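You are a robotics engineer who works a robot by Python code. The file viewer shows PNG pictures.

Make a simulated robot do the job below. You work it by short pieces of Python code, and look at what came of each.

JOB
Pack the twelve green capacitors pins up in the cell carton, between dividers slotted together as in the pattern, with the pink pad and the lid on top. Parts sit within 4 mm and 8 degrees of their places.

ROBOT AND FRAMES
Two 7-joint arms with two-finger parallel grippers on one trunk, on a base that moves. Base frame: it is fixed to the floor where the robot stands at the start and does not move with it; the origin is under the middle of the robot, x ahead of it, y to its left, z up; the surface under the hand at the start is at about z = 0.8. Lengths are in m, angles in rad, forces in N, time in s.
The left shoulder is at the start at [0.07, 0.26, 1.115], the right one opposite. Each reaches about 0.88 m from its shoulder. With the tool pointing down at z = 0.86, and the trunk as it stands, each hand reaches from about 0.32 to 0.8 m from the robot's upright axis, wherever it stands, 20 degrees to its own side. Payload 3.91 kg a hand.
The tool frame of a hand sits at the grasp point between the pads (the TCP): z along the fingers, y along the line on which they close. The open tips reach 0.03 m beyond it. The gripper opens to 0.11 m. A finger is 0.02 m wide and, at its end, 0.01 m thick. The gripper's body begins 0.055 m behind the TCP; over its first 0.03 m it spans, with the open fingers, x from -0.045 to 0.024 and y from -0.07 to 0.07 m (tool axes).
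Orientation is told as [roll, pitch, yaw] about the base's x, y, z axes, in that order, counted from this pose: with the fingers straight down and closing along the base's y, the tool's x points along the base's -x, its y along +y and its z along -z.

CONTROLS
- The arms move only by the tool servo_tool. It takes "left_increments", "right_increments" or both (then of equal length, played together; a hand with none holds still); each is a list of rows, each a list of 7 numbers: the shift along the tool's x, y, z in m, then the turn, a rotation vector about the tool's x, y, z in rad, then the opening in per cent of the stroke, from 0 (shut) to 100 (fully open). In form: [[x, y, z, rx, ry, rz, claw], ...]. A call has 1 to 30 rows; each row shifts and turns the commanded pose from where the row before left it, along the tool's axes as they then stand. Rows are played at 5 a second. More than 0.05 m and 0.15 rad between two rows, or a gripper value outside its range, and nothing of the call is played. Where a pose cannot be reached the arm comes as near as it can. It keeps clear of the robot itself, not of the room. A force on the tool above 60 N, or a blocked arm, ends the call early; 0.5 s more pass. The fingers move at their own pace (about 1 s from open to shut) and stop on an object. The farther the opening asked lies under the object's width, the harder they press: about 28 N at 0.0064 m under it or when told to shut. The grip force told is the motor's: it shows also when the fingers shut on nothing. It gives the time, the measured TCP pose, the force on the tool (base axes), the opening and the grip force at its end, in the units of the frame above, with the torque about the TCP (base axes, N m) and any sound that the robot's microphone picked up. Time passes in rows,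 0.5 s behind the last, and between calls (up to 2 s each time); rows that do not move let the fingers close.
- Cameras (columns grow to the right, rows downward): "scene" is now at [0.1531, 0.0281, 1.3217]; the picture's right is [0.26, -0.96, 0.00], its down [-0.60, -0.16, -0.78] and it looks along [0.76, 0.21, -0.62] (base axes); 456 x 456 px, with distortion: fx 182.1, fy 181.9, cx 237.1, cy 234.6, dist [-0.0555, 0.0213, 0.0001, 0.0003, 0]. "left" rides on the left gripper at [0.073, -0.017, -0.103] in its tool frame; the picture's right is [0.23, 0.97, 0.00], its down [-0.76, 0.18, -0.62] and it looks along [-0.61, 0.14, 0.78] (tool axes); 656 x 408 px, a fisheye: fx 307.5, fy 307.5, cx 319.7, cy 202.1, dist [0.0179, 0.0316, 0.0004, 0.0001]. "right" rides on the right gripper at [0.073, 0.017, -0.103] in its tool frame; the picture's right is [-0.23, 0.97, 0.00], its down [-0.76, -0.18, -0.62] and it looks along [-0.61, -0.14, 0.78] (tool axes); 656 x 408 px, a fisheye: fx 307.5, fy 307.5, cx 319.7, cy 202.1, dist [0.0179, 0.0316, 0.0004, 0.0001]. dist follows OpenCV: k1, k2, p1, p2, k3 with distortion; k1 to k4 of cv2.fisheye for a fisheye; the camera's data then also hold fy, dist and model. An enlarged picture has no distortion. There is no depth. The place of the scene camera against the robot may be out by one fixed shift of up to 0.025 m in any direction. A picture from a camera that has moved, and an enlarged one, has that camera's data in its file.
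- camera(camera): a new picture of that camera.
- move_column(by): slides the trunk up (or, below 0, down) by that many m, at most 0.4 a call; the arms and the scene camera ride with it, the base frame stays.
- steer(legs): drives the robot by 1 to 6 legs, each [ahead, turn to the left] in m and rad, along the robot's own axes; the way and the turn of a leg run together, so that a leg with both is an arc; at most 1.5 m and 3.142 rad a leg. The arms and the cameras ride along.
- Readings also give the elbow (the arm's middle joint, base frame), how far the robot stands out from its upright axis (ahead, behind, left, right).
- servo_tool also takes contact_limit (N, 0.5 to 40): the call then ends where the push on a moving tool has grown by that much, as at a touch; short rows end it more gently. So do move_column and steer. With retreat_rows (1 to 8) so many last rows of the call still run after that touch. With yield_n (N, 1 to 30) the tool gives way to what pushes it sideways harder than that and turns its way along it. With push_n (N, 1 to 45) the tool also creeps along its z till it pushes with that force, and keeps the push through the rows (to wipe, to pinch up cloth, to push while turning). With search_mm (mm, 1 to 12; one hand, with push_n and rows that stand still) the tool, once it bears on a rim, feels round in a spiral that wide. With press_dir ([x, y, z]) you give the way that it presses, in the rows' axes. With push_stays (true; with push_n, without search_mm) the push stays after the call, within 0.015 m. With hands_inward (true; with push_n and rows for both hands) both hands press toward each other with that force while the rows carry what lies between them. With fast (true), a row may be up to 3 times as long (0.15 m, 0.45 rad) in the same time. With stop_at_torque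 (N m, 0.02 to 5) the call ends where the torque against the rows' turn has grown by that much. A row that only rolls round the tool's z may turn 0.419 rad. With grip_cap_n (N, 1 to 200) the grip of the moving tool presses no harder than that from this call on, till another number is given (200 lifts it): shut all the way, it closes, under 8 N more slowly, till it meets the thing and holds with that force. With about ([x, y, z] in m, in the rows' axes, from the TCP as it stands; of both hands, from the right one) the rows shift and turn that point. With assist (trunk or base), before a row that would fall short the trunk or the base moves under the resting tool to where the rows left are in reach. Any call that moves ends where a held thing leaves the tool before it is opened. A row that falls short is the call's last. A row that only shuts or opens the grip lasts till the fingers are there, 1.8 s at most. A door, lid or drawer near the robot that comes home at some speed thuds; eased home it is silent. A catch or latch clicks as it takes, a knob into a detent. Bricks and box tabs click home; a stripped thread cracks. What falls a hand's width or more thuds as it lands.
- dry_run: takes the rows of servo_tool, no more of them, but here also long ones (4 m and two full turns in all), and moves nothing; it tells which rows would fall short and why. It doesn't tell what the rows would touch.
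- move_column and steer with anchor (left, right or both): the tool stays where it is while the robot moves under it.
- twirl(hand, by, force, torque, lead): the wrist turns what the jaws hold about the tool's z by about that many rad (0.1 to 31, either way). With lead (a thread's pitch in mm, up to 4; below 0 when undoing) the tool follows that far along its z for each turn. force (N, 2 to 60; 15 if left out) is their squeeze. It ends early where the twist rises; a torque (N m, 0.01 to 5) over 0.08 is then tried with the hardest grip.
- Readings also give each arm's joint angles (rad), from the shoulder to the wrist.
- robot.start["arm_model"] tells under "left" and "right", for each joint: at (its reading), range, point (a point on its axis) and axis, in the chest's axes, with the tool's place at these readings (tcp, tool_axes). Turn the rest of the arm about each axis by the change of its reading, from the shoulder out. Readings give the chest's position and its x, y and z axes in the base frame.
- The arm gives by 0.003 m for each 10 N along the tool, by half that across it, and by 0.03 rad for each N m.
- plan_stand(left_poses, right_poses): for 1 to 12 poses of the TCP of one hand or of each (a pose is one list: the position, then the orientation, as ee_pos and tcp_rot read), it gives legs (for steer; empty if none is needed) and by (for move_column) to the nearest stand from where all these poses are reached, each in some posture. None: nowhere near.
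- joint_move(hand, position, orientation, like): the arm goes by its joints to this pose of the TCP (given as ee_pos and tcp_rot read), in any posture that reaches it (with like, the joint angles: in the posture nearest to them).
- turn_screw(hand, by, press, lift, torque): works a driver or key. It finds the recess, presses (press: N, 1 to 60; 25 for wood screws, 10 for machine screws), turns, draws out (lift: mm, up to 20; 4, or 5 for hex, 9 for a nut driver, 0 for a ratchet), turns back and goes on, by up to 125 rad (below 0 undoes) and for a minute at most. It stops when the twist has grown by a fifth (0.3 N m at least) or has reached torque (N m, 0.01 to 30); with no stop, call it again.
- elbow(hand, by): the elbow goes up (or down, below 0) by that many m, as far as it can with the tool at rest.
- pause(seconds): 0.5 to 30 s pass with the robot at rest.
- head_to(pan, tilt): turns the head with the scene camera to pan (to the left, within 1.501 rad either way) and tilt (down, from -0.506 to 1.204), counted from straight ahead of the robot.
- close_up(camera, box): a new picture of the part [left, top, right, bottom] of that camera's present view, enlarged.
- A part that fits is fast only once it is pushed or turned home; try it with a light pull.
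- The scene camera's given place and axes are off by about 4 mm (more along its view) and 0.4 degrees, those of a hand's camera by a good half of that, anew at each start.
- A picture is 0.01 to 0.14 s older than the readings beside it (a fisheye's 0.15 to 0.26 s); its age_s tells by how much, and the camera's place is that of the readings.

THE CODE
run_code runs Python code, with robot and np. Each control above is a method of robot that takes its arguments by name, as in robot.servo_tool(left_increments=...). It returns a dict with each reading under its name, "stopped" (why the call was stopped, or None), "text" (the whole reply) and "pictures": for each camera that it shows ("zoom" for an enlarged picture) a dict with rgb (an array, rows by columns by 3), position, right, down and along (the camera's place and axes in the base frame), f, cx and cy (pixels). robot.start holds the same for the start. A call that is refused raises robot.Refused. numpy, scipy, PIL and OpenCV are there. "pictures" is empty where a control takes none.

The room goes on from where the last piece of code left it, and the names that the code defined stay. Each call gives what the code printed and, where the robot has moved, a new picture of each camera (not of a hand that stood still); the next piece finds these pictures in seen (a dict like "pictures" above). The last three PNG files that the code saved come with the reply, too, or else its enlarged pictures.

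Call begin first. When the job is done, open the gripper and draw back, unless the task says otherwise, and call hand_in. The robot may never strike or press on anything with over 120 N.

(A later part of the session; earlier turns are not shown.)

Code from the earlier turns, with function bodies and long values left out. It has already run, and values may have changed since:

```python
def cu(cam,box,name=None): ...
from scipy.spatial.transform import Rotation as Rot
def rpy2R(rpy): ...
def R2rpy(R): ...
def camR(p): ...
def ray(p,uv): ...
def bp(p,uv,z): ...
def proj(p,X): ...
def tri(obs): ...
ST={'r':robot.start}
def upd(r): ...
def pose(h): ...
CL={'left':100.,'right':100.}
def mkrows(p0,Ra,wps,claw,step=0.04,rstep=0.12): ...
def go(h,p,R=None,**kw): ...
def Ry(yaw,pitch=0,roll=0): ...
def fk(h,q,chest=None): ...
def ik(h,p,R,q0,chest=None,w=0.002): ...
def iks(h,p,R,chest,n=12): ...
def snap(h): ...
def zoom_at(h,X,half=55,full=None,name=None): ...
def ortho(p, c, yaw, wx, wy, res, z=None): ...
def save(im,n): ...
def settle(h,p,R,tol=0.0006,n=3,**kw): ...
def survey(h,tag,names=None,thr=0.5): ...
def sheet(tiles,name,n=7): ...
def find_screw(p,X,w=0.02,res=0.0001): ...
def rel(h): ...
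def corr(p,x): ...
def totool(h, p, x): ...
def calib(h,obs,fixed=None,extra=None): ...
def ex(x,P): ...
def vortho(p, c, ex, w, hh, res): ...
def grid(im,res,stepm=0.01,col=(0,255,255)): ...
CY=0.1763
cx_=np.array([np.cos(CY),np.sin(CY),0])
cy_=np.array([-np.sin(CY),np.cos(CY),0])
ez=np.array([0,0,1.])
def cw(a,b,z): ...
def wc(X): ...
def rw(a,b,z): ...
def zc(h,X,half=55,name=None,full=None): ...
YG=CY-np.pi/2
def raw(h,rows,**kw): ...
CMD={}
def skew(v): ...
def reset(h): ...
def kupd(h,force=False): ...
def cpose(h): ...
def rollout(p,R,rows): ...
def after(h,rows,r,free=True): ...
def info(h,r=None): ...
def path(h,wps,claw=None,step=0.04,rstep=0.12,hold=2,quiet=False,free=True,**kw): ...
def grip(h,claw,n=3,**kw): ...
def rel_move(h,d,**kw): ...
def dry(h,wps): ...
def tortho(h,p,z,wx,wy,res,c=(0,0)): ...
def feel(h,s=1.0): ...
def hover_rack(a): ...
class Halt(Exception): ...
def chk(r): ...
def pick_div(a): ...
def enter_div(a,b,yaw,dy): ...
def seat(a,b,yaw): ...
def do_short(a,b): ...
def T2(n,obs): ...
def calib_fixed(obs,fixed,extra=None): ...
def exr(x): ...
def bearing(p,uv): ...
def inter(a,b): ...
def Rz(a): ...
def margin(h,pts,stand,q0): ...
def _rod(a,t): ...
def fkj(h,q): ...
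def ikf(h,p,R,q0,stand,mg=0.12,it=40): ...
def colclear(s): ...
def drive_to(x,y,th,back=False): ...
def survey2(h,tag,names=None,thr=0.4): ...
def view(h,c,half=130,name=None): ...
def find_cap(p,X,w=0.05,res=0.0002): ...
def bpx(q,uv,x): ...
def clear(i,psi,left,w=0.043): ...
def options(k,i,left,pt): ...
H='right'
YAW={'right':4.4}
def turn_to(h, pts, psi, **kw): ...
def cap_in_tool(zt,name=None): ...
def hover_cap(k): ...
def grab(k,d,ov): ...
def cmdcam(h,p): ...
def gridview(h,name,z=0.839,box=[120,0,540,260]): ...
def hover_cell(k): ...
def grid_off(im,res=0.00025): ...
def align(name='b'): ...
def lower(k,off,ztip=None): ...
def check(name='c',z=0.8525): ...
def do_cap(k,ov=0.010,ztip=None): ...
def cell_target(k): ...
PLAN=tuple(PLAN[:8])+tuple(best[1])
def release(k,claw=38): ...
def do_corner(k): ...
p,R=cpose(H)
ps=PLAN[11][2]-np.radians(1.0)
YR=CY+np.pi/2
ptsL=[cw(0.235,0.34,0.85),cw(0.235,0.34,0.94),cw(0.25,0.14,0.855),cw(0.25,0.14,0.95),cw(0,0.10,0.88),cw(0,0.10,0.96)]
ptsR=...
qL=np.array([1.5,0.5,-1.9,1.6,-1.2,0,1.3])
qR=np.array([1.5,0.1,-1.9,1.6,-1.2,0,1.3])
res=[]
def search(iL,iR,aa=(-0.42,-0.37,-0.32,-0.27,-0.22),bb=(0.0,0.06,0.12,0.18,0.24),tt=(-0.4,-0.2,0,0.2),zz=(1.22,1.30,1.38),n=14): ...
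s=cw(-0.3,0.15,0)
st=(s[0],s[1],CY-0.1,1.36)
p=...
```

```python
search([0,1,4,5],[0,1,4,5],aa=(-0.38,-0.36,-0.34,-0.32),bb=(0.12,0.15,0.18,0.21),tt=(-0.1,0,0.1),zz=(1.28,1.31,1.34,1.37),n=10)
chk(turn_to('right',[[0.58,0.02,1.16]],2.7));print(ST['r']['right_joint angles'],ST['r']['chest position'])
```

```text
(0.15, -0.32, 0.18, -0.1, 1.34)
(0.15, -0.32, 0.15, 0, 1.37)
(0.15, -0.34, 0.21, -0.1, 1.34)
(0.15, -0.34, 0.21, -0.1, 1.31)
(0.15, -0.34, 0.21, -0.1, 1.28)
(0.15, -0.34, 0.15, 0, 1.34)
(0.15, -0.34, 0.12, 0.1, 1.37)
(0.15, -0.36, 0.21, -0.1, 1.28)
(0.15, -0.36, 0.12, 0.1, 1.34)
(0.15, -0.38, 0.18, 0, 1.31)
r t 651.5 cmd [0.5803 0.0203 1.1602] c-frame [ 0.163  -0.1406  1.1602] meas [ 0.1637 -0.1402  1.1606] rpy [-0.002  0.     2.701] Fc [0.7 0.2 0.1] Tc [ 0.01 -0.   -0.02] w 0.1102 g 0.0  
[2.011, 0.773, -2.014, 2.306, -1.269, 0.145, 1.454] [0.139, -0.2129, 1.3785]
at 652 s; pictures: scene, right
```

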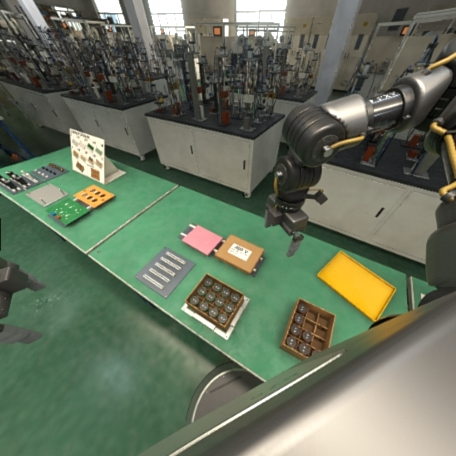

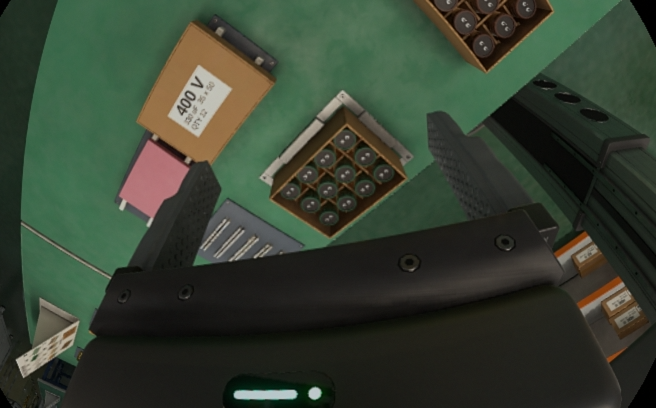

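```python
r=upd(robot.steer(legs=[[-0.07,0]]));print(r['robot x, y, heading'],r['stopped'])
s=cw(-0.345,0.16,0)
r=drive_to(s[0],s[1],CY)
print(wc([*r['robot x, y, heading'][:2],0]))
r=upd(robot.move_column(by=1.335-r['chest position'][2]));reset('left');reset('right');info('left');info('right')
upd(robot.head_to(pan=0.0,tilt=0.85));
```

```text
[0.1068, -0.2776, 1.104] None
[[0, 0.6228630151900649], [0.5109205709563039, 0], [0, -1.5505630151900651]]
[0.0411, 0.2253, 0.132] None
[-0.3318  0.1558  0.    ]
l t 663.1 cmd [0.4166 0.5815 1.1379] c-frame [0.1003 0.4406 1.1379] meas [0.1003 0.4406 1.1379] rpy [ 0.001  0.001 -1.265] Fc [-0.3  0.2  0. ] Tc [-0.    0.05  0.01] w 0.1098 g 0.1  
r t 663.1 cmd [ 0.4858 -0.0032  1.1159] c-frame [ 0.0659 -0.1471  1.1159] meas [ 0.0659 -0.1471  1.1159] rpy [-0.001  0.     1.74 ] Fc [ 0.3 -0.4  0.1] Tc [-0.03 -0.04  0.  ] w 0.1102 g 0.0
at 664 s; pictures: scene, right, left
```

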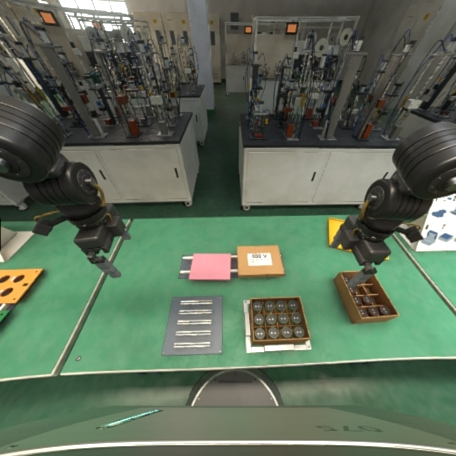

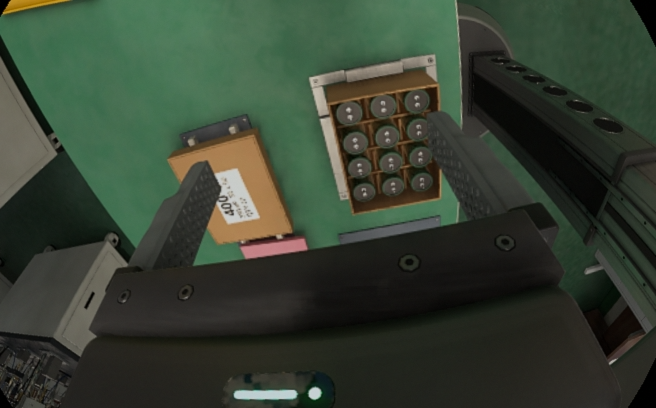

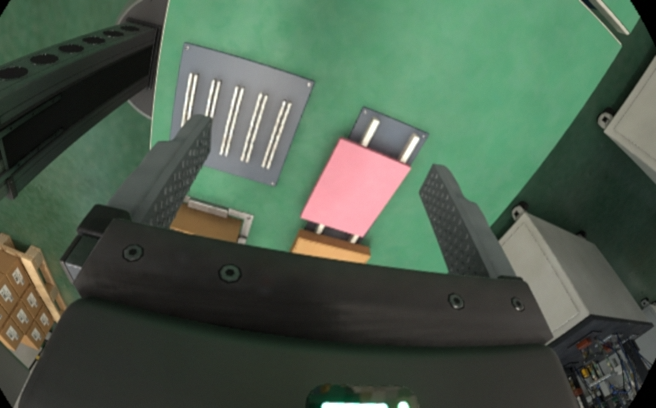

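```python
x,y,th=ST['r']['robot x, y, heading'];st=(x,y,th,1.335)
for i in (0,1,4,5):
    for h,pts,q,yw in (('right',ptsR,qR,YR),('left',ptsL,qL,YG)):
        qq,e,_=ikf(h,pts[i],Ry(yw),q,st,0.1);print(h,qq.round(2),round(e,4))
YAW['right']=YR
go('left',cw(0.235,0.36,0.99),Ry(YG),quiet=True)
go('right',cw(0.235,0.08,1.0),Ry(YR),quiet=True)
go('left',cw(0.235,0.34,0.95),Ry(YG),hold=3)
go('right',cw(0.235,0.12,0.96),Ry(YR),hold=3)
print(ST['r']['left_joint angles'],ST['r']['right_joint angles'])
pl=cmdcam('left',cu('left',[180,0,480,260],'a'));pr=cmdcam('right',cu('right',[170,0,470,260],'b'))
save(np.hstack([grid(ortho(p,cw(0.235,0.24,0.8267),CY,0.16,0.24,0.0003)[0],0.0003) for p in (pl,pr)]),'c')
```

```text
right [ 1.28 -0.29 -2.11  0.62 -1.08  0.18  0.99] 0.0002
left [ 1.34  0.33 -1.99  1.24 -1.03 -0.05  0.98] 0.0
right [ 1.47 -0.18 -1.99  0.95 -1.19  0.15  1.14] 0.0002
left [ 1.5   0.4  -1.94  1.45 -1.17 -0.01  1.1 ] 0.0
right [ 1.32  0.61 -2.06  2.15 -1.12 -0.51  1.43] 0.0
left [ 1.26 -0.17 -1.94  1.69 -1.29 -0.34  1.92] 0.0
right [ 1.49  0.63 -1.99  2.35 -1.27 -0.37  1.64] 0.0
left [ 1.44 -0.18 -1.85  1.87 -1.37 -0.2   2.09] 0.0001
l t 669.8 cmd [0.566  0.5059 0.9491] c-frame [0.2341 0.34   0.9491] meas [0.2327 0.34   0.9475] rpy [-0.001 -0.003 -1.39 ] Fc [-0.3  0.7  0.8] Tc [ 0.01 -0.06 -0.02] w 0.1098 g 0.0  
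r t 671.7 cmd [0.6057 0.289  0.9599] c-frame [0.2352 0.1195 0.9599] meas [0.2355 0.1186 0.9599] rpy [-0.003  0.002  1.75 ] Fc [-0.7 -0.2 -0.2] Tc [ 0.04 -0.04  0.01] w 0.1102 g 0.1  
[1.6, 0.354, -2.133, 1.487, -1.025, 0.072, 1.185] [1.566, -0.096, -2.066, 1.134, -1.114, 0.194, 1.237]
at 672 s; pictures: scene, right, left, a.png, b.png, c.png
```

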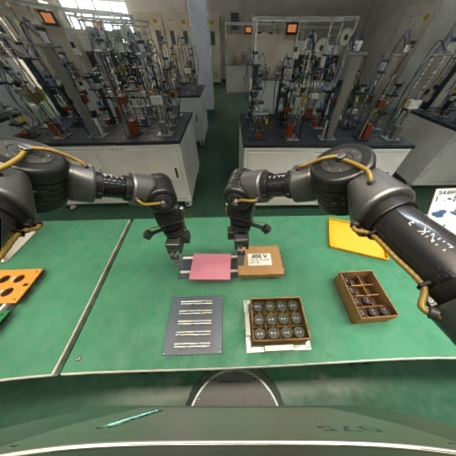

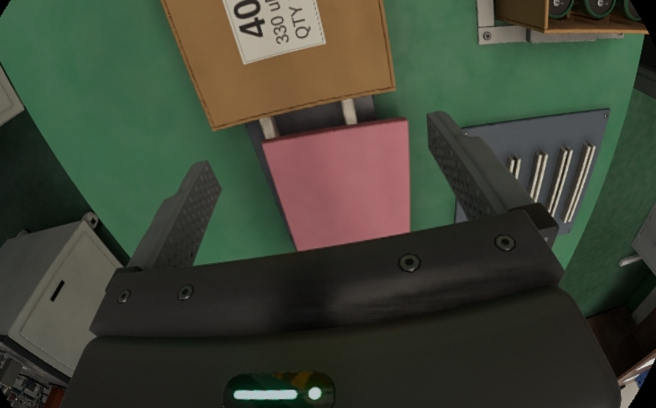

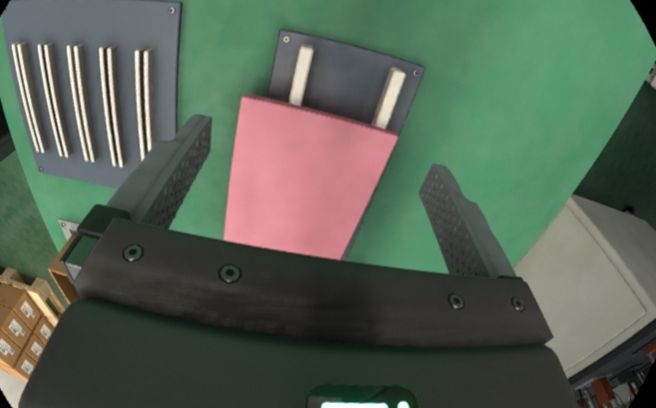

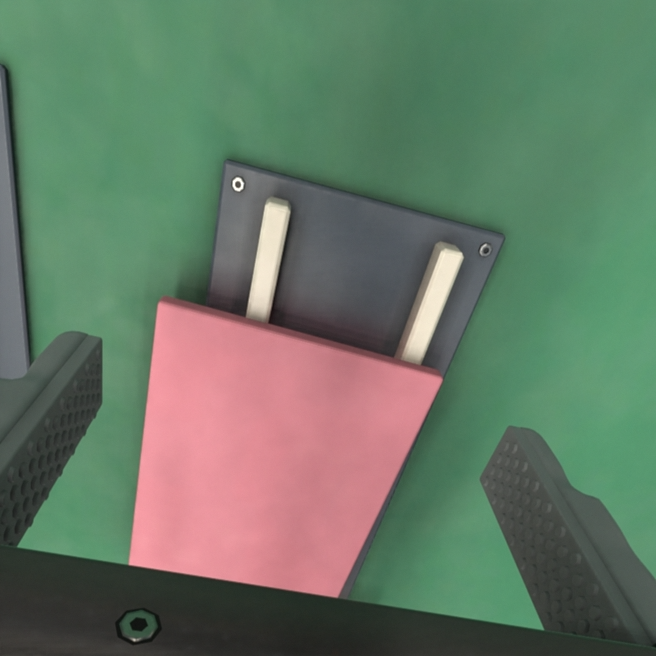

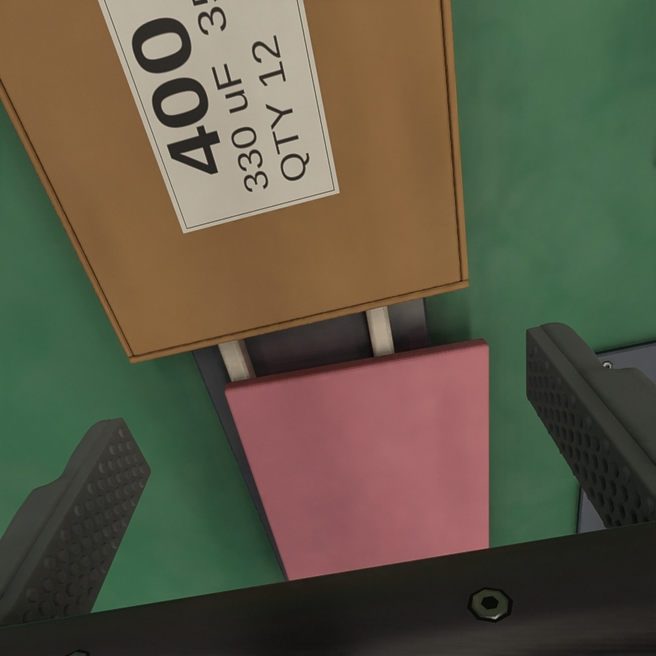

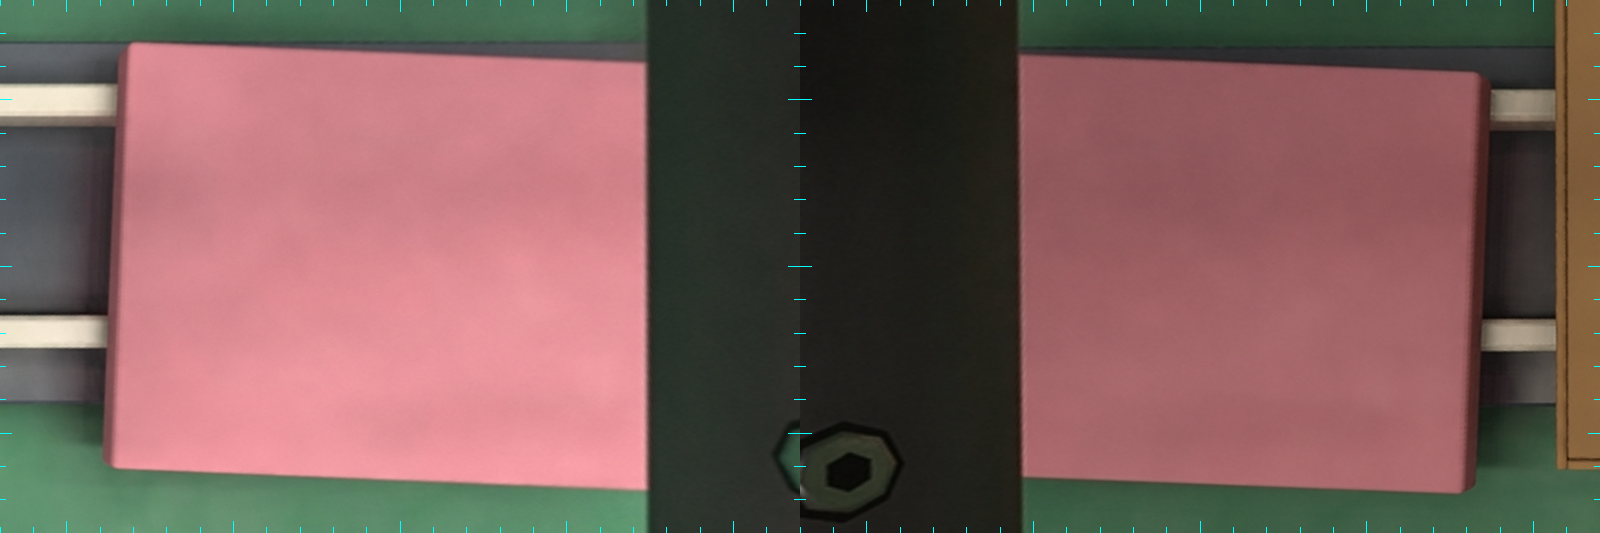

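```python
def both(wl,wr,clawl=None,clawr=None,step=0.02,rstep=0.06,hold=2,free=True,quiet=False,**kw):
    rows={}
    for h,w,c in (('left',wl,clawl),('right',wr,clawr)):
        if c is not None: CL[h]=c
    n=1
    for h,w in (('left',wl),('right',wr)):
        p,R=cpose(h);n=max(n,int(np.ceil(np.linalg.norm(np.array(w[0])-p)/step)),int(np.ceil(np.linalg.norm(Rot.from_matrix(R.T@w[1]).as_rotvec())/rstep)))
    assert n+hold<=30
    for h,w in (('left',wl),('right',wr)):
        p,R=cpose(h);rv=Rot.from_matrix(R.T@w[1]).as_rotvec();d=(np.array(w[0])-p)/n;rr=[]
        for i in range(n):
            rr.append([float(x) for x in list(R.T@d)+list(rv/n)+[CL[h]]]);R=R@Rot.from_rotvec(rv/n).as_matrix()
        rows[h]=rr+[[0,0,0,0,0,0,CL[h]]]*hold
    r=upd(robot.servo_tool(left_increments=rows['left'],right_increments=rows['right'],**kw))
    for h in rows:
        after(h,rows[h],r,free)
        if not quiet or r['stopped']: info(h,r)
    return r
PY=-0.039;PC=cw(0.2344,0.2415,0);pu=Rz(PY)@cy_;pv=Rz(PY)@cx_
RL,RR=Ry(YG+PY),Ry(YR+PY)
D0=0.084+0.010+0.004
both((PC+pu*D0+ez*0.92,RL),(PC-pu*D0+ez*0.92,RR),27,27)
both((PC+pu*D0+ez*0.89,RL),(PC-pu*D0+ez*0.89,RR))
both((PC+pu*D0+ez*0.866,RL),(PC-pu*D0+ez*0.866,RR),step=0.008,contact_limit=3,hold=3)
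def tv(h,zt,box=[190,40,450,250],wx=0.08,wy=0.16,res=0.0002,c=(0,0)):
    p=cu(h,box);return tortho(h,p,zt,wx,wy,res,c)
save(np.vstack([tv(h,0.866-0.8267) for h in ('left','right')]),'c')
print(ST['r']['left_joint angles'],ST['r']['right_joint angles'])
```

```text
l t 673.1 cmd [0.5696 0.5067 0.9194] c-frame [0.2379 0.3402 0.9194] meas [0.2375 0.342  0.918 ] rpy [-0.005  0.002 -1.434] Fc [-0.7 -0.8 -0.2] Tc [0.   0.01 0.  ] w 0.0299 g 0.0  
r t 673.1 cmd [0.5966 0.3117 0.9199] c-frame [0.2302 0.1434 0.9199] meas [0.2295 0.1433 0.9199] rpy [0.003 0.004 1.707] Fc [-0.2  0.8 -0.5] Tc [-0.03 -0.01 -0.02] w 0.0615 g 0.1  
l t 674.3 cmd [0.5699 0.5059 0.8901] c-frame [0.238  0.3393 0.8901] meas [0.2369 0.3387 0.8905] rpy [ 0.005  0.002 -1.436] Fc [-0.3  0.5 -0.2] Tc [-0.02 -0.03  0.01] w 0.0299 g 0.0  
r t 674.3 cmd [0.5968 0.3116 0.8904] c-frame [0.2304 0.1433 0.8904] meas [0.2299 0.1422 0.8915] rpy [ 0.006 -0.004  1.707] Fc [0.5 0.8 0.2] Tc [ 0.03 -0.01 -0.02] w 0.0299 g 0.0  
l t 676.0 cmd [0.5705 0.5059 0.8662] c-frame [0.2386 0.3392 0.8662] meas [0.2401 0.3385 0.8672] rpy [ 0.005  0.002 -1.436] Fc [1.  1.2 0.5] Tc [ 0.01 -0.   -0.01] w 0.0299 g 0.0  
r t 676.0 cmd [0.597  0.3121 0.8659] c-frame [0.2307 0.1438 0.8659] meas [0.2309 0.1446 0.8655] rpy [ 0.006 -0.004  1.707] Fc [-0.4 -0.3 -0.2] Tc [ 0.02 -0.01 -0.01] w 0.0299 g 0.0  
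[1.456, 0.284, -2.197, 1.297, -0.904, 0.052, 1.068] [1.36, -0.236, -2.162, 0.805, -1.026, 0.209, 1.161]
at 676 s; pictures: scene, right, left, c.png
```

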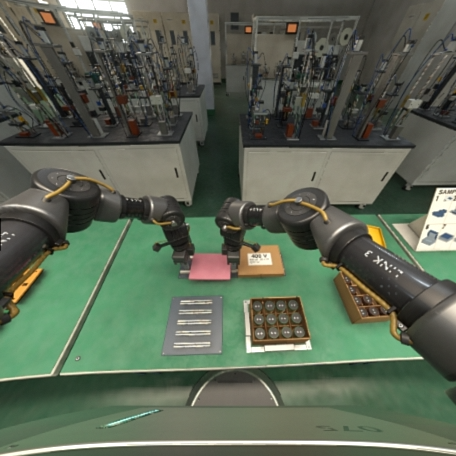

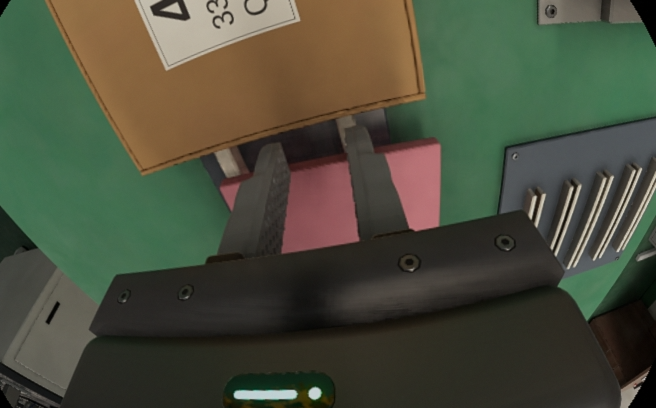

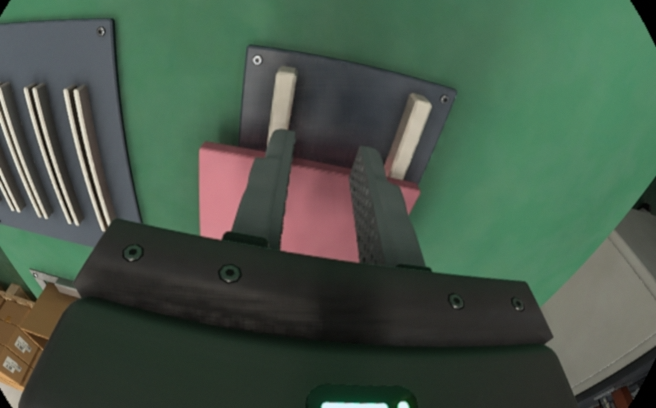

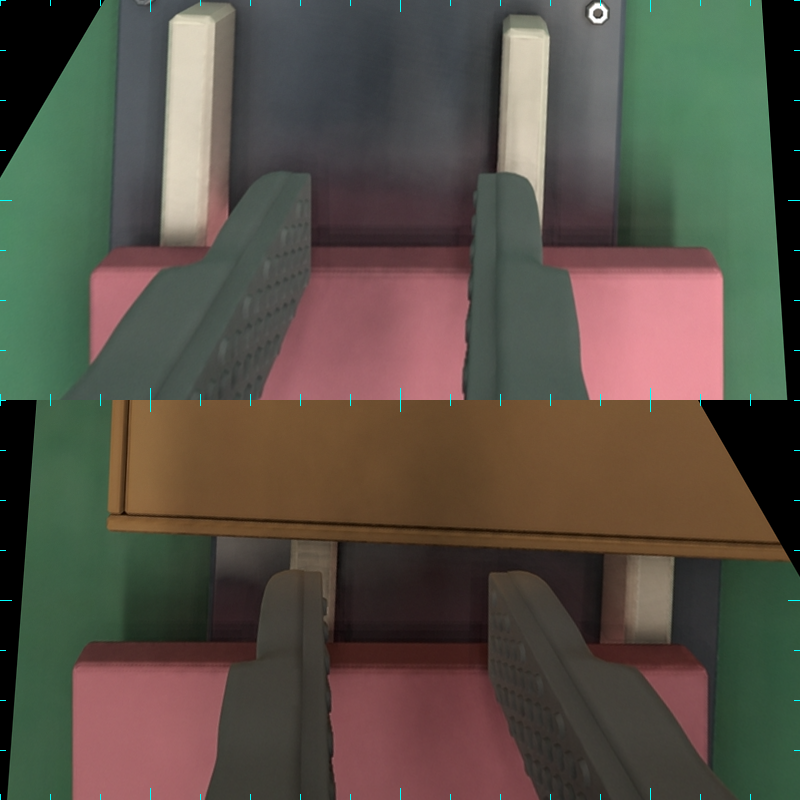

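```python
rel_move('left',-0.0013*pv,quiet=True);rel_move('right',-0.002*pv,quiet=True)
ZR={}
for h in ('left','right'):
    r=rel_move(h,[0,0,-0.022],step=0.0015,contact_limit=2.5,free=False)
    ZR[h]=cpose(h)[0][2]
print(ZR)
cu('scene',[170,225,260,315],'a');cu('left',[190,60,450,250],'b');cu('right',[200,60,460,250],'c');
```

```text
l t 680.7 cmd [0.5693 0.5059 0.8489] c-frame [0.2374 0.3394 0.8489] meas [0.2372 0.3396 0.8489] rpy [ 0.003  0.002 -1.436] Fc [ 0.2 -0.4  0. ] Tc [-0.03 -0.   -0.02] w 0.0299 g 0.0 STOP stopped in row 13 (left hand): the force on the tool changed by as much as was asked; the commanded pose now lies on the row's line, as far along as the tool got 
r t 683.8 cmd [0.595  0.3116 0.8499] c-frame [0.2287 0.1436 0.8499] meas [0.2304 0.1441 0.8499] rpy [ 0.006 -0.004  1.707] Fc [ 0.3 -0.2  0.4] Tc [-0.   -0.01 -0.01] w 0.0299 g 0.4 STOP stopped in row 13 (right hand): the force on the tool changed by as much as was asked; the commanded pose now lies on the row's line, as far along as the tool got 
{'left': np.float64(0.8489072050613157), 'right': np.float64(0.8498656600078905)}
at 684 s; pictures: scene, right, left, a.png, b.png, c.png
```

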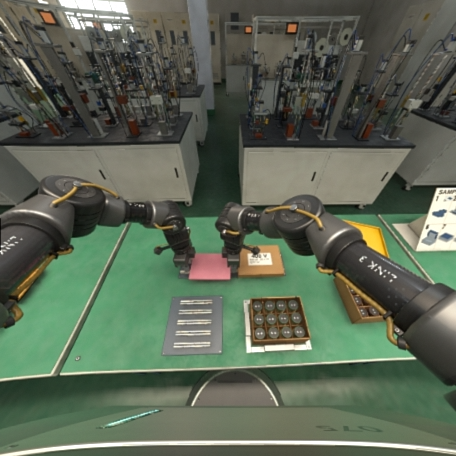

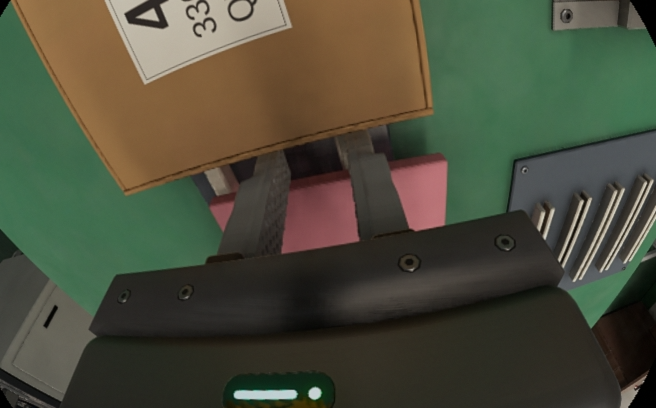

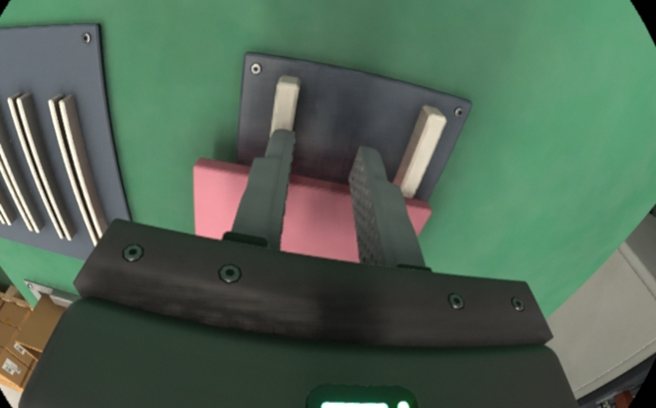

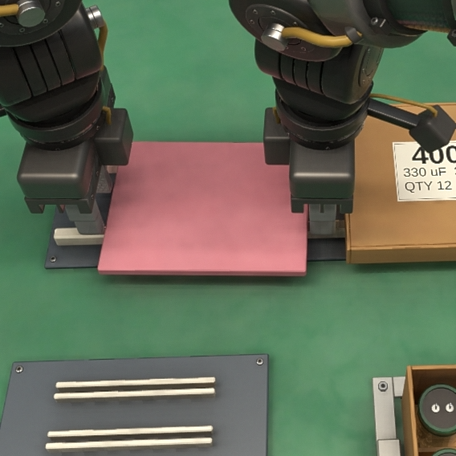

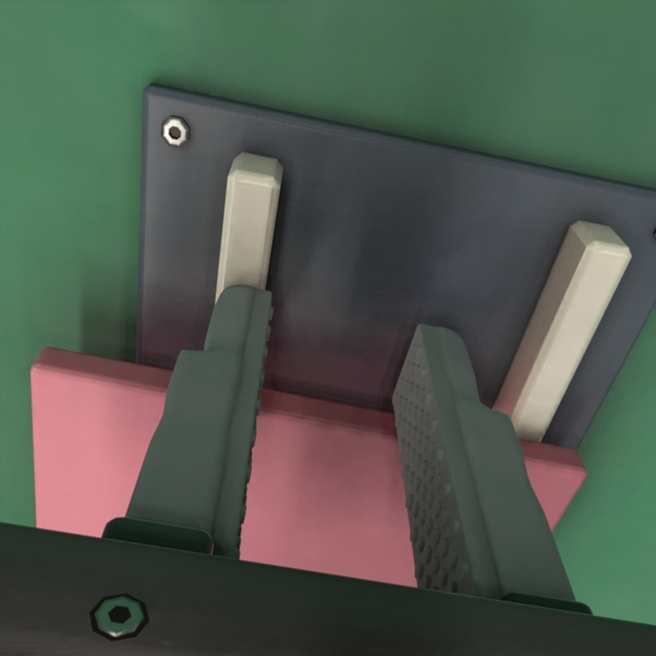

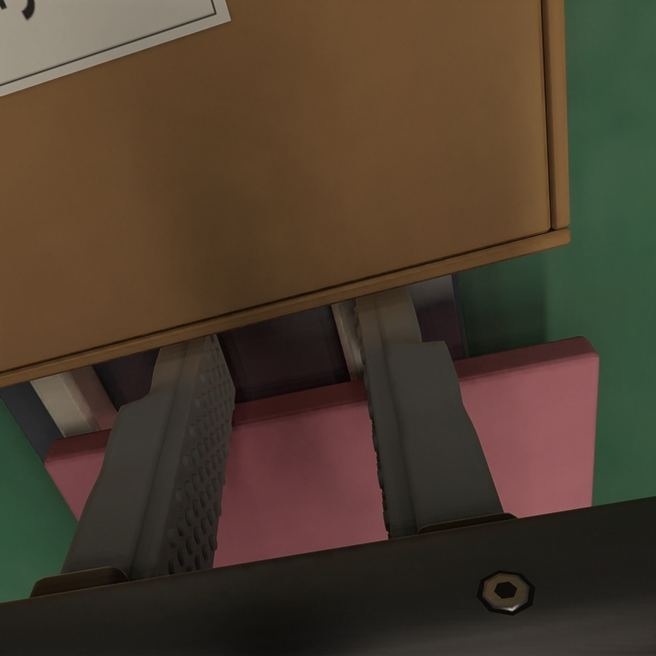

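```python
pL,_=cpose('left');pR,_=cpose('right')
both((pL+ez*0.0008-pu*0.0028,RL),(pR+ez*0.0008+pu*0.0028,RR),step=0.0008,contact_limit=3,free=False)
def inward(n,rows_l,rows_r,**kw):
    r=upd(robot.servo_tool(left_increments=[[float(x) for x in a] for a in rows_l],right_increments=[[float(x) for x in a] for a in rows_r],push_n=n,hands_inward=True,**kw))
    return r
z=[0,0,0,0,0,0,27]
r=inward(6,[z]*10,[z]*10);print(r['text'])
print(wc(r['left_ee_pos']),wc(r['right_ee_pos']))
```

```text
l t 685.1 cmd [0.5697 0.5031 0.8497] c-frame [0.2373 0.3366 0.8497] meas [0.2368 0.3368 0.8506] rpy [ 0.005  0.002 -1.436] Fc [-0.3 -0.7 -0.1] Tc [ 0.01  0.01 -0.03] w 0.0299 g 0.0  
r t 685.1 cmd [0.5947 0.3144 0.8507] c-frame [0.2288 0.1464 0.8507] meas [0.2294 0.1473 0.8513] rpy [ 0.006 -0.004  1.707] Fc [-0.9 -0.3  0. ] Tc [-0.02  0.01  0.01] w 0.0299 g 0.1  
t: 687.3
left_ee_pos: [0.5704, 0.5023, 0.8521]
left_tcp_rot: [0.003, 0.01, -1.435]
left_wrist_force: [-1.1, 5.0, 0.2]
left_mean force: [-0.89, 5.44, 1.06]
left_ft_torque: [0.09, -0.01, -0.06]
left_width: 0.0299
left_grasp_force: 0.1
left_joint angles: [1.421, 0.265, -2.199, 1.255, -0.899, 0.044, 1.056]
left_elbow: [0.4294, 0.6148, 1.262]
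right_ee_pos: [0.5944, 0.3159, 0.8511]
right_tcp_rot: [0.004, 0.001, 1.701]
right_wrist_force: [1.3, -5.0, 0.7]
right_mean force: [1.2, -5.85, 0.97]
right_ft_torque: [-0.15, 0.04, 0.02]
right_width: 0.0299
right_grasp_force: 0.0
right_joint angles: [1.319, -0.272, -2.189, 0.723, -1.019, 0.227, 1.138]
right_elbow: [0.4658, 0.1498, 1.2292]
left joints allow a turn about the tool's z of: [4.189, -2.269]
right joints allow a turn about the tool's z of: [3.316, -4.363]
trunk travel left (down, up): [-0.846, 0.094]
robot x, y, heading: [0.0411, 0.2253, 0.132]
stands out: [0.618, 0.284, 0.418, 0.33]
chest position: [0.0416, 0.2275, 1.3372]
chest axes: [[0.9907, 0.1362, -0.0001], [-0.1362, 0.9907, 0.0], [0.0001, 0.0, 1.0]]
head pan, tilt: [0.0, 0.85]
[0.2379 0.3357 0.8521] [0.2288 0.148  0.8511]
at 687 s; pictures: scene, right, left
```

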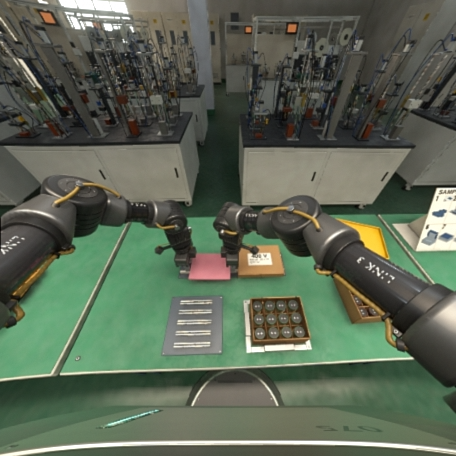

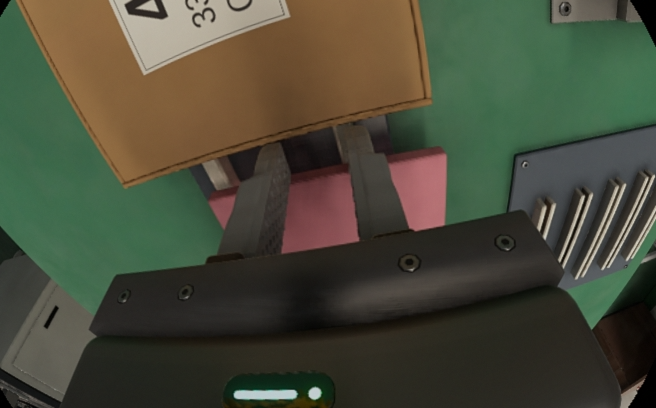

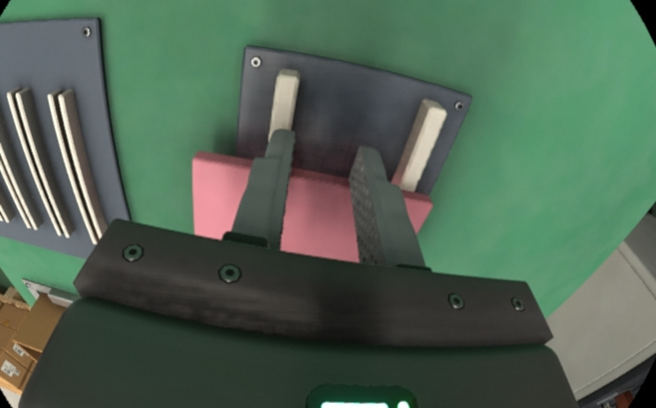

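```python
def sq_update(r):
    for h in ('left','right'):
        c=CMD[h];c['P'][:3,:3]+=np.outer(cy_,cy_)*0.001**2
        kupd(h,force=True)
def carry(d,rot=0.0,n_force=6,step=0.006,rstep=0.01,hold=2,rv=None,**kw):
    d=np.array(d,float);rv=np.array([0,0,rot]) if rv is None else np.array(rv,float)
    n=int(max(1,np.ceil(np.linalg.norm(d)/step),np.ceil(np.linalg.norm(rv)/rstep)));assert n+hold<=30
    pl,Rl=cpose('left');pr,Rr=cpose('right');mid=(pl+pr)/2+Rr@np.array([0,0,0.027])
    rows={};dR=Rot.from_rotvec(rv/n).as_matrix()
    for h,R in (('left',Rl),('right',Rr)):
        rr=[]
        for i in range(n):
            rr.append(list(R.T@d/n)+list(R.T@rv/n)+[CL[h]]);R=dR@R
        rows[h]=rr+[[0,0,0,0,0,0,CL[h]]]*hold
    r=inward(n_force,rows['left'],rows['right'],about=[float(x) for x in Rr.T@(mid-pr)],**kw)
    Rt=Rot.from_rotvec(rv).as_matrix()
    for h in ('left','right'):
        c=CMD[h]
        if r['stopped'] or 'out of reach' in r['text']: reset(h);continue
        F=np.eye(6);F[:3,3:]=-skew(d);c['P']=F@c['P']@F.T+np.diag([(0.0002+0.002*np.linalg.norm(d))**2]*3+[0.0005**2]*3)
        c['p']=mid+d+Rt@(c['p']-mid);c['R']=Rt@c['R']
    if not r['stopped']: sq_update(r)
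    for l in r['text'].split('\n'):
        if 'reach' in l or 'mean' in l: print(l)
    info('left');info('right');return r
sq_update(r)
r=carry([0,0,0.012],step=0.002)
cu('scene',[170,225,260,315],'a');cu('left',[190,60,450,250],'b');cu('right',[200,60,460,250],'c');
```

```text
left_mean force: [-0.72, 5.47, 0.15]
right_mean force: [0.95, -5.32, -0.36]
l t 689.3 cmd [0.5701 0.5018 0.8626] c-frame [0.2375 0.3353 0.8626] meas [0.2377 0.3346 0.8619] rpy [ 0.002  0.01  -1.435] Fc [ 0.5  5.2 -0.4] Tc [ 0.1   0.   -0.01] w 0.0299 g 0.1  
r t 689.3 cmd [0.5949 0.3154 0.8629] c-frame [0.2292 0.1474 0.8629] meas [0.2314 0.1476 0.8629] rpy [0.005 0.004 1.704] Fc [-0.4 -5.7 -0.5] Tc [-0.12 -0.01  0.03] w 0.0299 g 0.0
at 689 s; pictures: scene, right, left, a.png, b.png, c.png
```

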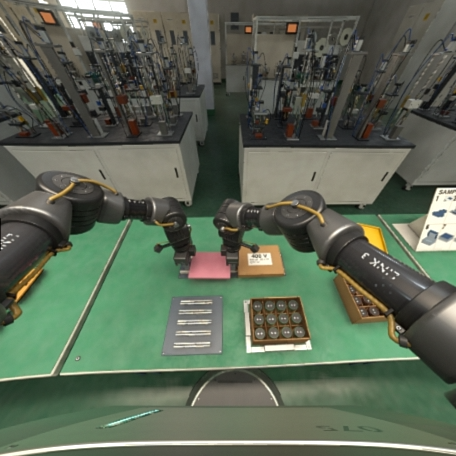

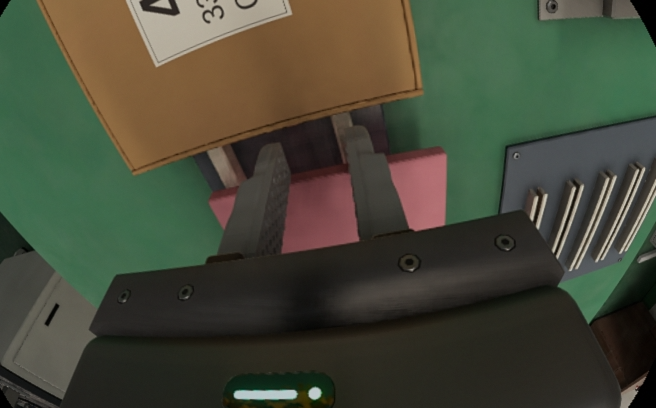

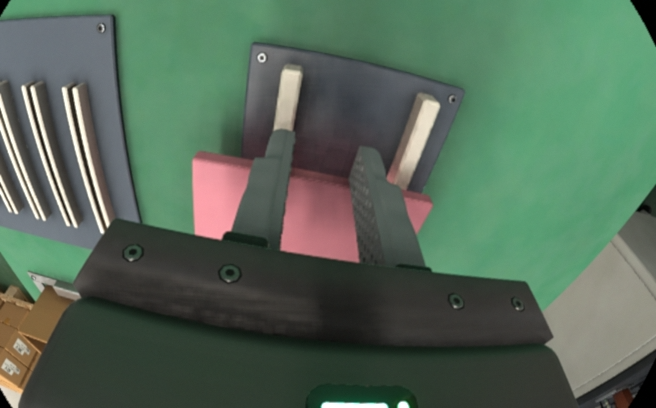

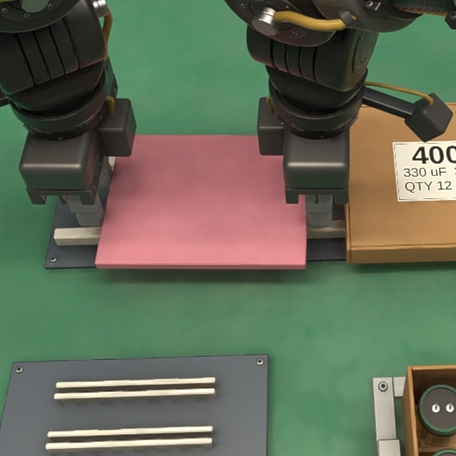

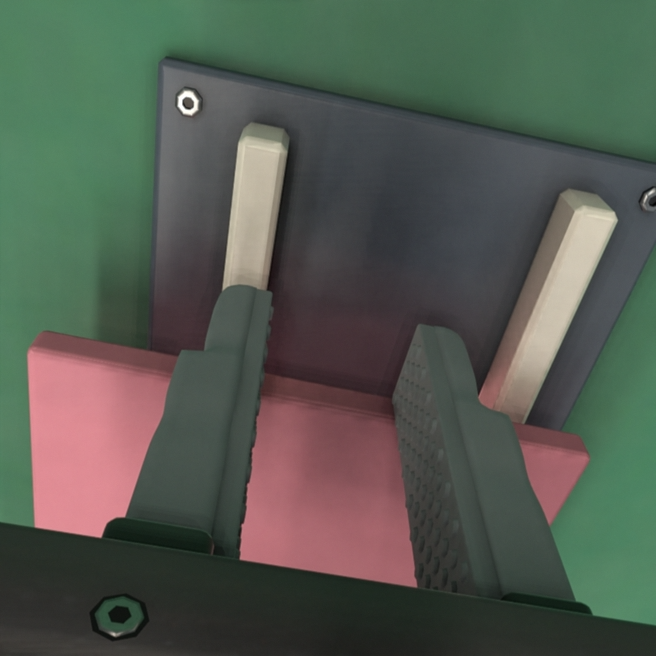

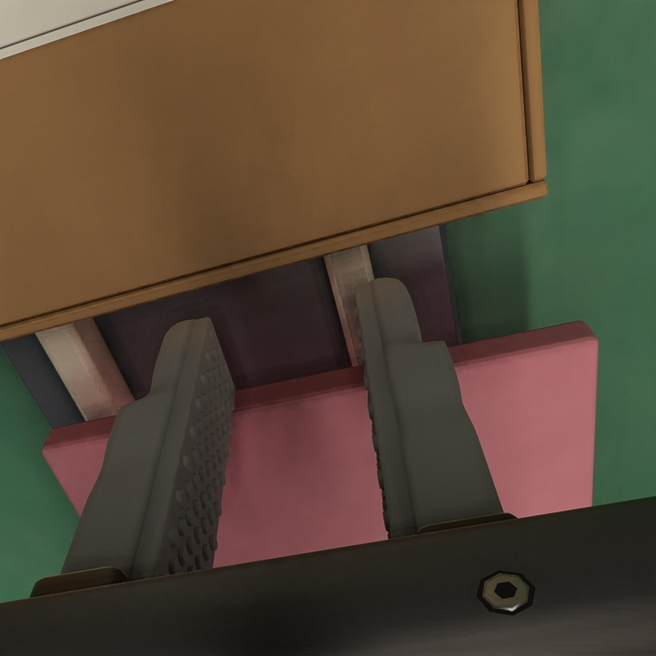

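```python
def dry2(ds):
    rows={}
    for h in ('left','right'):
        p,R=cpose(h);rows[h]=[[float(x) for x in list(R.T@np.array(d))+[0,0,0,CL[h]]] for d in ds]
    print(robot.dry_run(left_increments=rows['left'],right_increments=rows['right'])['text'])
def mid(): return (cpose('left')[0]+cpose('right')[0])/2
D=cw(0,0,0.916)-mid();Dh=D*[1,1,0]
dry2([[0,0,D[2]]]+[Dh/8]*8+[[0,0,-0.02]])
r=chk(carry([0,0,D[2]],step=0.004,n_force=7))
r=chk(carry(Dh/2,rot=-PY/2,step=0.0065,n_force=7))
```

```text
every row is in reach
left_mean force: [0.04, 6.77, 0.19]
right_mean force: [0.48, -6.74, -0.35]
l t 692.7 cmd [0.5698 0.5019 0.9161] c-frame [0.2373 0.3354 0.9161] meas [0.2363 0.3356 0.9165] rpy [ 0.005  0.011 -1.431] Fc [0.6 6.7 0.1] Tc [ 0.17 -0.    0.02] w 0.0299 g 0.0  
r t 692.7 cmd [0.595  0.3156 0.9162] c-frame [0.2293 0.1476 0.9162] meas [0.2299 0.1477 0.9163] rpy [0.005 0.004 1.706] Fc [-1.1 -6.8 -1.3] Tc [-0.16  0.01  0.11] w 0.0299 g 0.1  
left_mean force: [-1.09, 7.05, -0.15]
right_mean force: [0.97, -7.0, 0.04]
l t 698.5 cmd [0.4744 0.3629 0.9154] c-frame [0.1189 0.2152 0.9154] meas [0.1193 0.2155 0.9147] rpy [ 0.002  0.016 -1.416] Fc [ 1.1  8.4 -0.2] Tc [ 0.16  0.03 -0.08] w 0.03 g 0.3  
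r t 698.5 cmd [0.5028 0.1769 0.9163] c-frame [0.1143 0.0272 0.9163] meas [0.1139 0.0274 0.9163] rpy [0.002 0.007 1.722] Fc [ 0.9 -8.9  0. ] Tc [-0.18 -0.02  0.04] w 0.0299 g 0.1
at 699 s; pictures: scene, right, left
```

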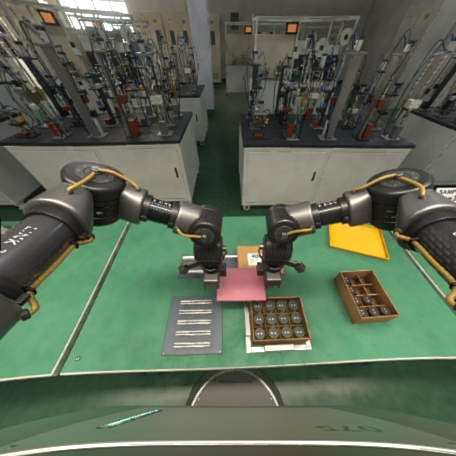

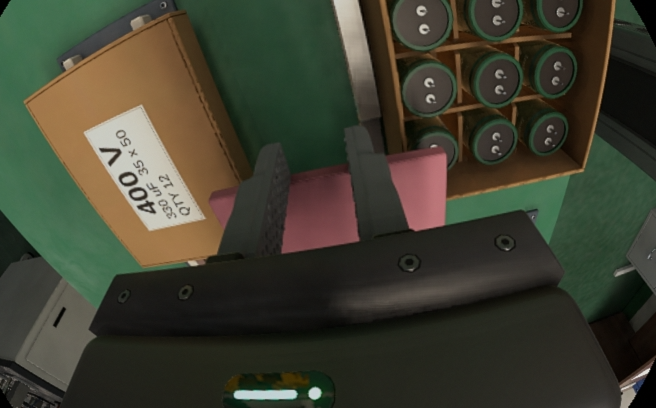

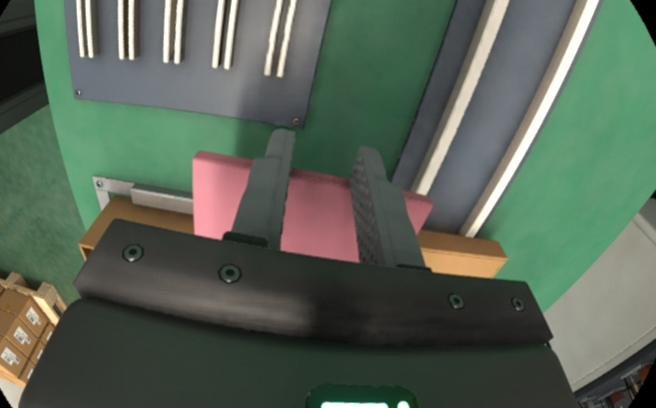

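```python
D=cw(0,0,0.916)-mid()
r=chk(carry(D,rot=-PY/2,step=0.0065,n_force=7))
D=cw(0,0,0.905)-mid()
r=chk(carry(D,step=0.002,n_force=6,hold=3))
def endviews(zt,name='c',wx=0.06,c=(-0.005,0)):
    ps={h:cu(h,[170,70,470,260] ) for h in ('left','right')}
    save(np.vstack([tortho(h,ps[h],zt,wx,0.17,0.000125,c) for h in ('left','right')]),name);return ps
ev=endviews(0.905-0.8686)
cu('scene',[225,260,335,370],'a');
```

```text
left_mean force: [-1.08, 6.72, 0.52]
right_mean force: [1.58, -7.08, 0.13]
l t 704.3 cmd [0.3785 0.2232 0.915 ] c-frame [-0.      0.0946  0.915 ] meas [-0.0008  0.0948  0.9142] rpy [ 0.004  0.007 -1.397] Fc [-1.5  6.8  0.3] Tc [0.13 0.1  0.02] w 0.03 g 0.3  
r t 704.3 cmd [0.4113 0.0374 0.9165] c-frame [-0.0003 -0.0941  0.9165] meas [ 0.0001 -0.0942  0.9164] rpy [0.006 0.006 1.742] Fc [ 0.4 -6.6 -0.4] Tc [-0.18 -0.08  0.04] w 0.0299 g 0.1  
left_mean force: [-1.44, 5.94, -0.02]
right_mean force: [1.28, -6.54, 0.49]
l t 706.3 cmd [0.3786 0.2234 0.904 ] c-frame [0.0001 0.0948 0.904 ] meas [0.0001 0.0951 0.9034] rpy [ 0.004  0.007 -1.399] Fc [-0.   5.6 -0.6] Tc [ 0.13  0.01 -0.04] w 0.03 g 0.4  
r t 706.3 cmd [0.4114 0.0369 0.9056] c-frame [-0.0003 -0.0946  0.9056] meas [-0.0004 -0.0948  0.9051] rpy [0.008 0.006 1.74 ] Fc [ 0.2 -5.9  0.5] Tc [-0.18  0.01 -0.01] w 0.0299 g 0.0
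at 706 s; pictures: scene, right, left, c.png, a.png
```

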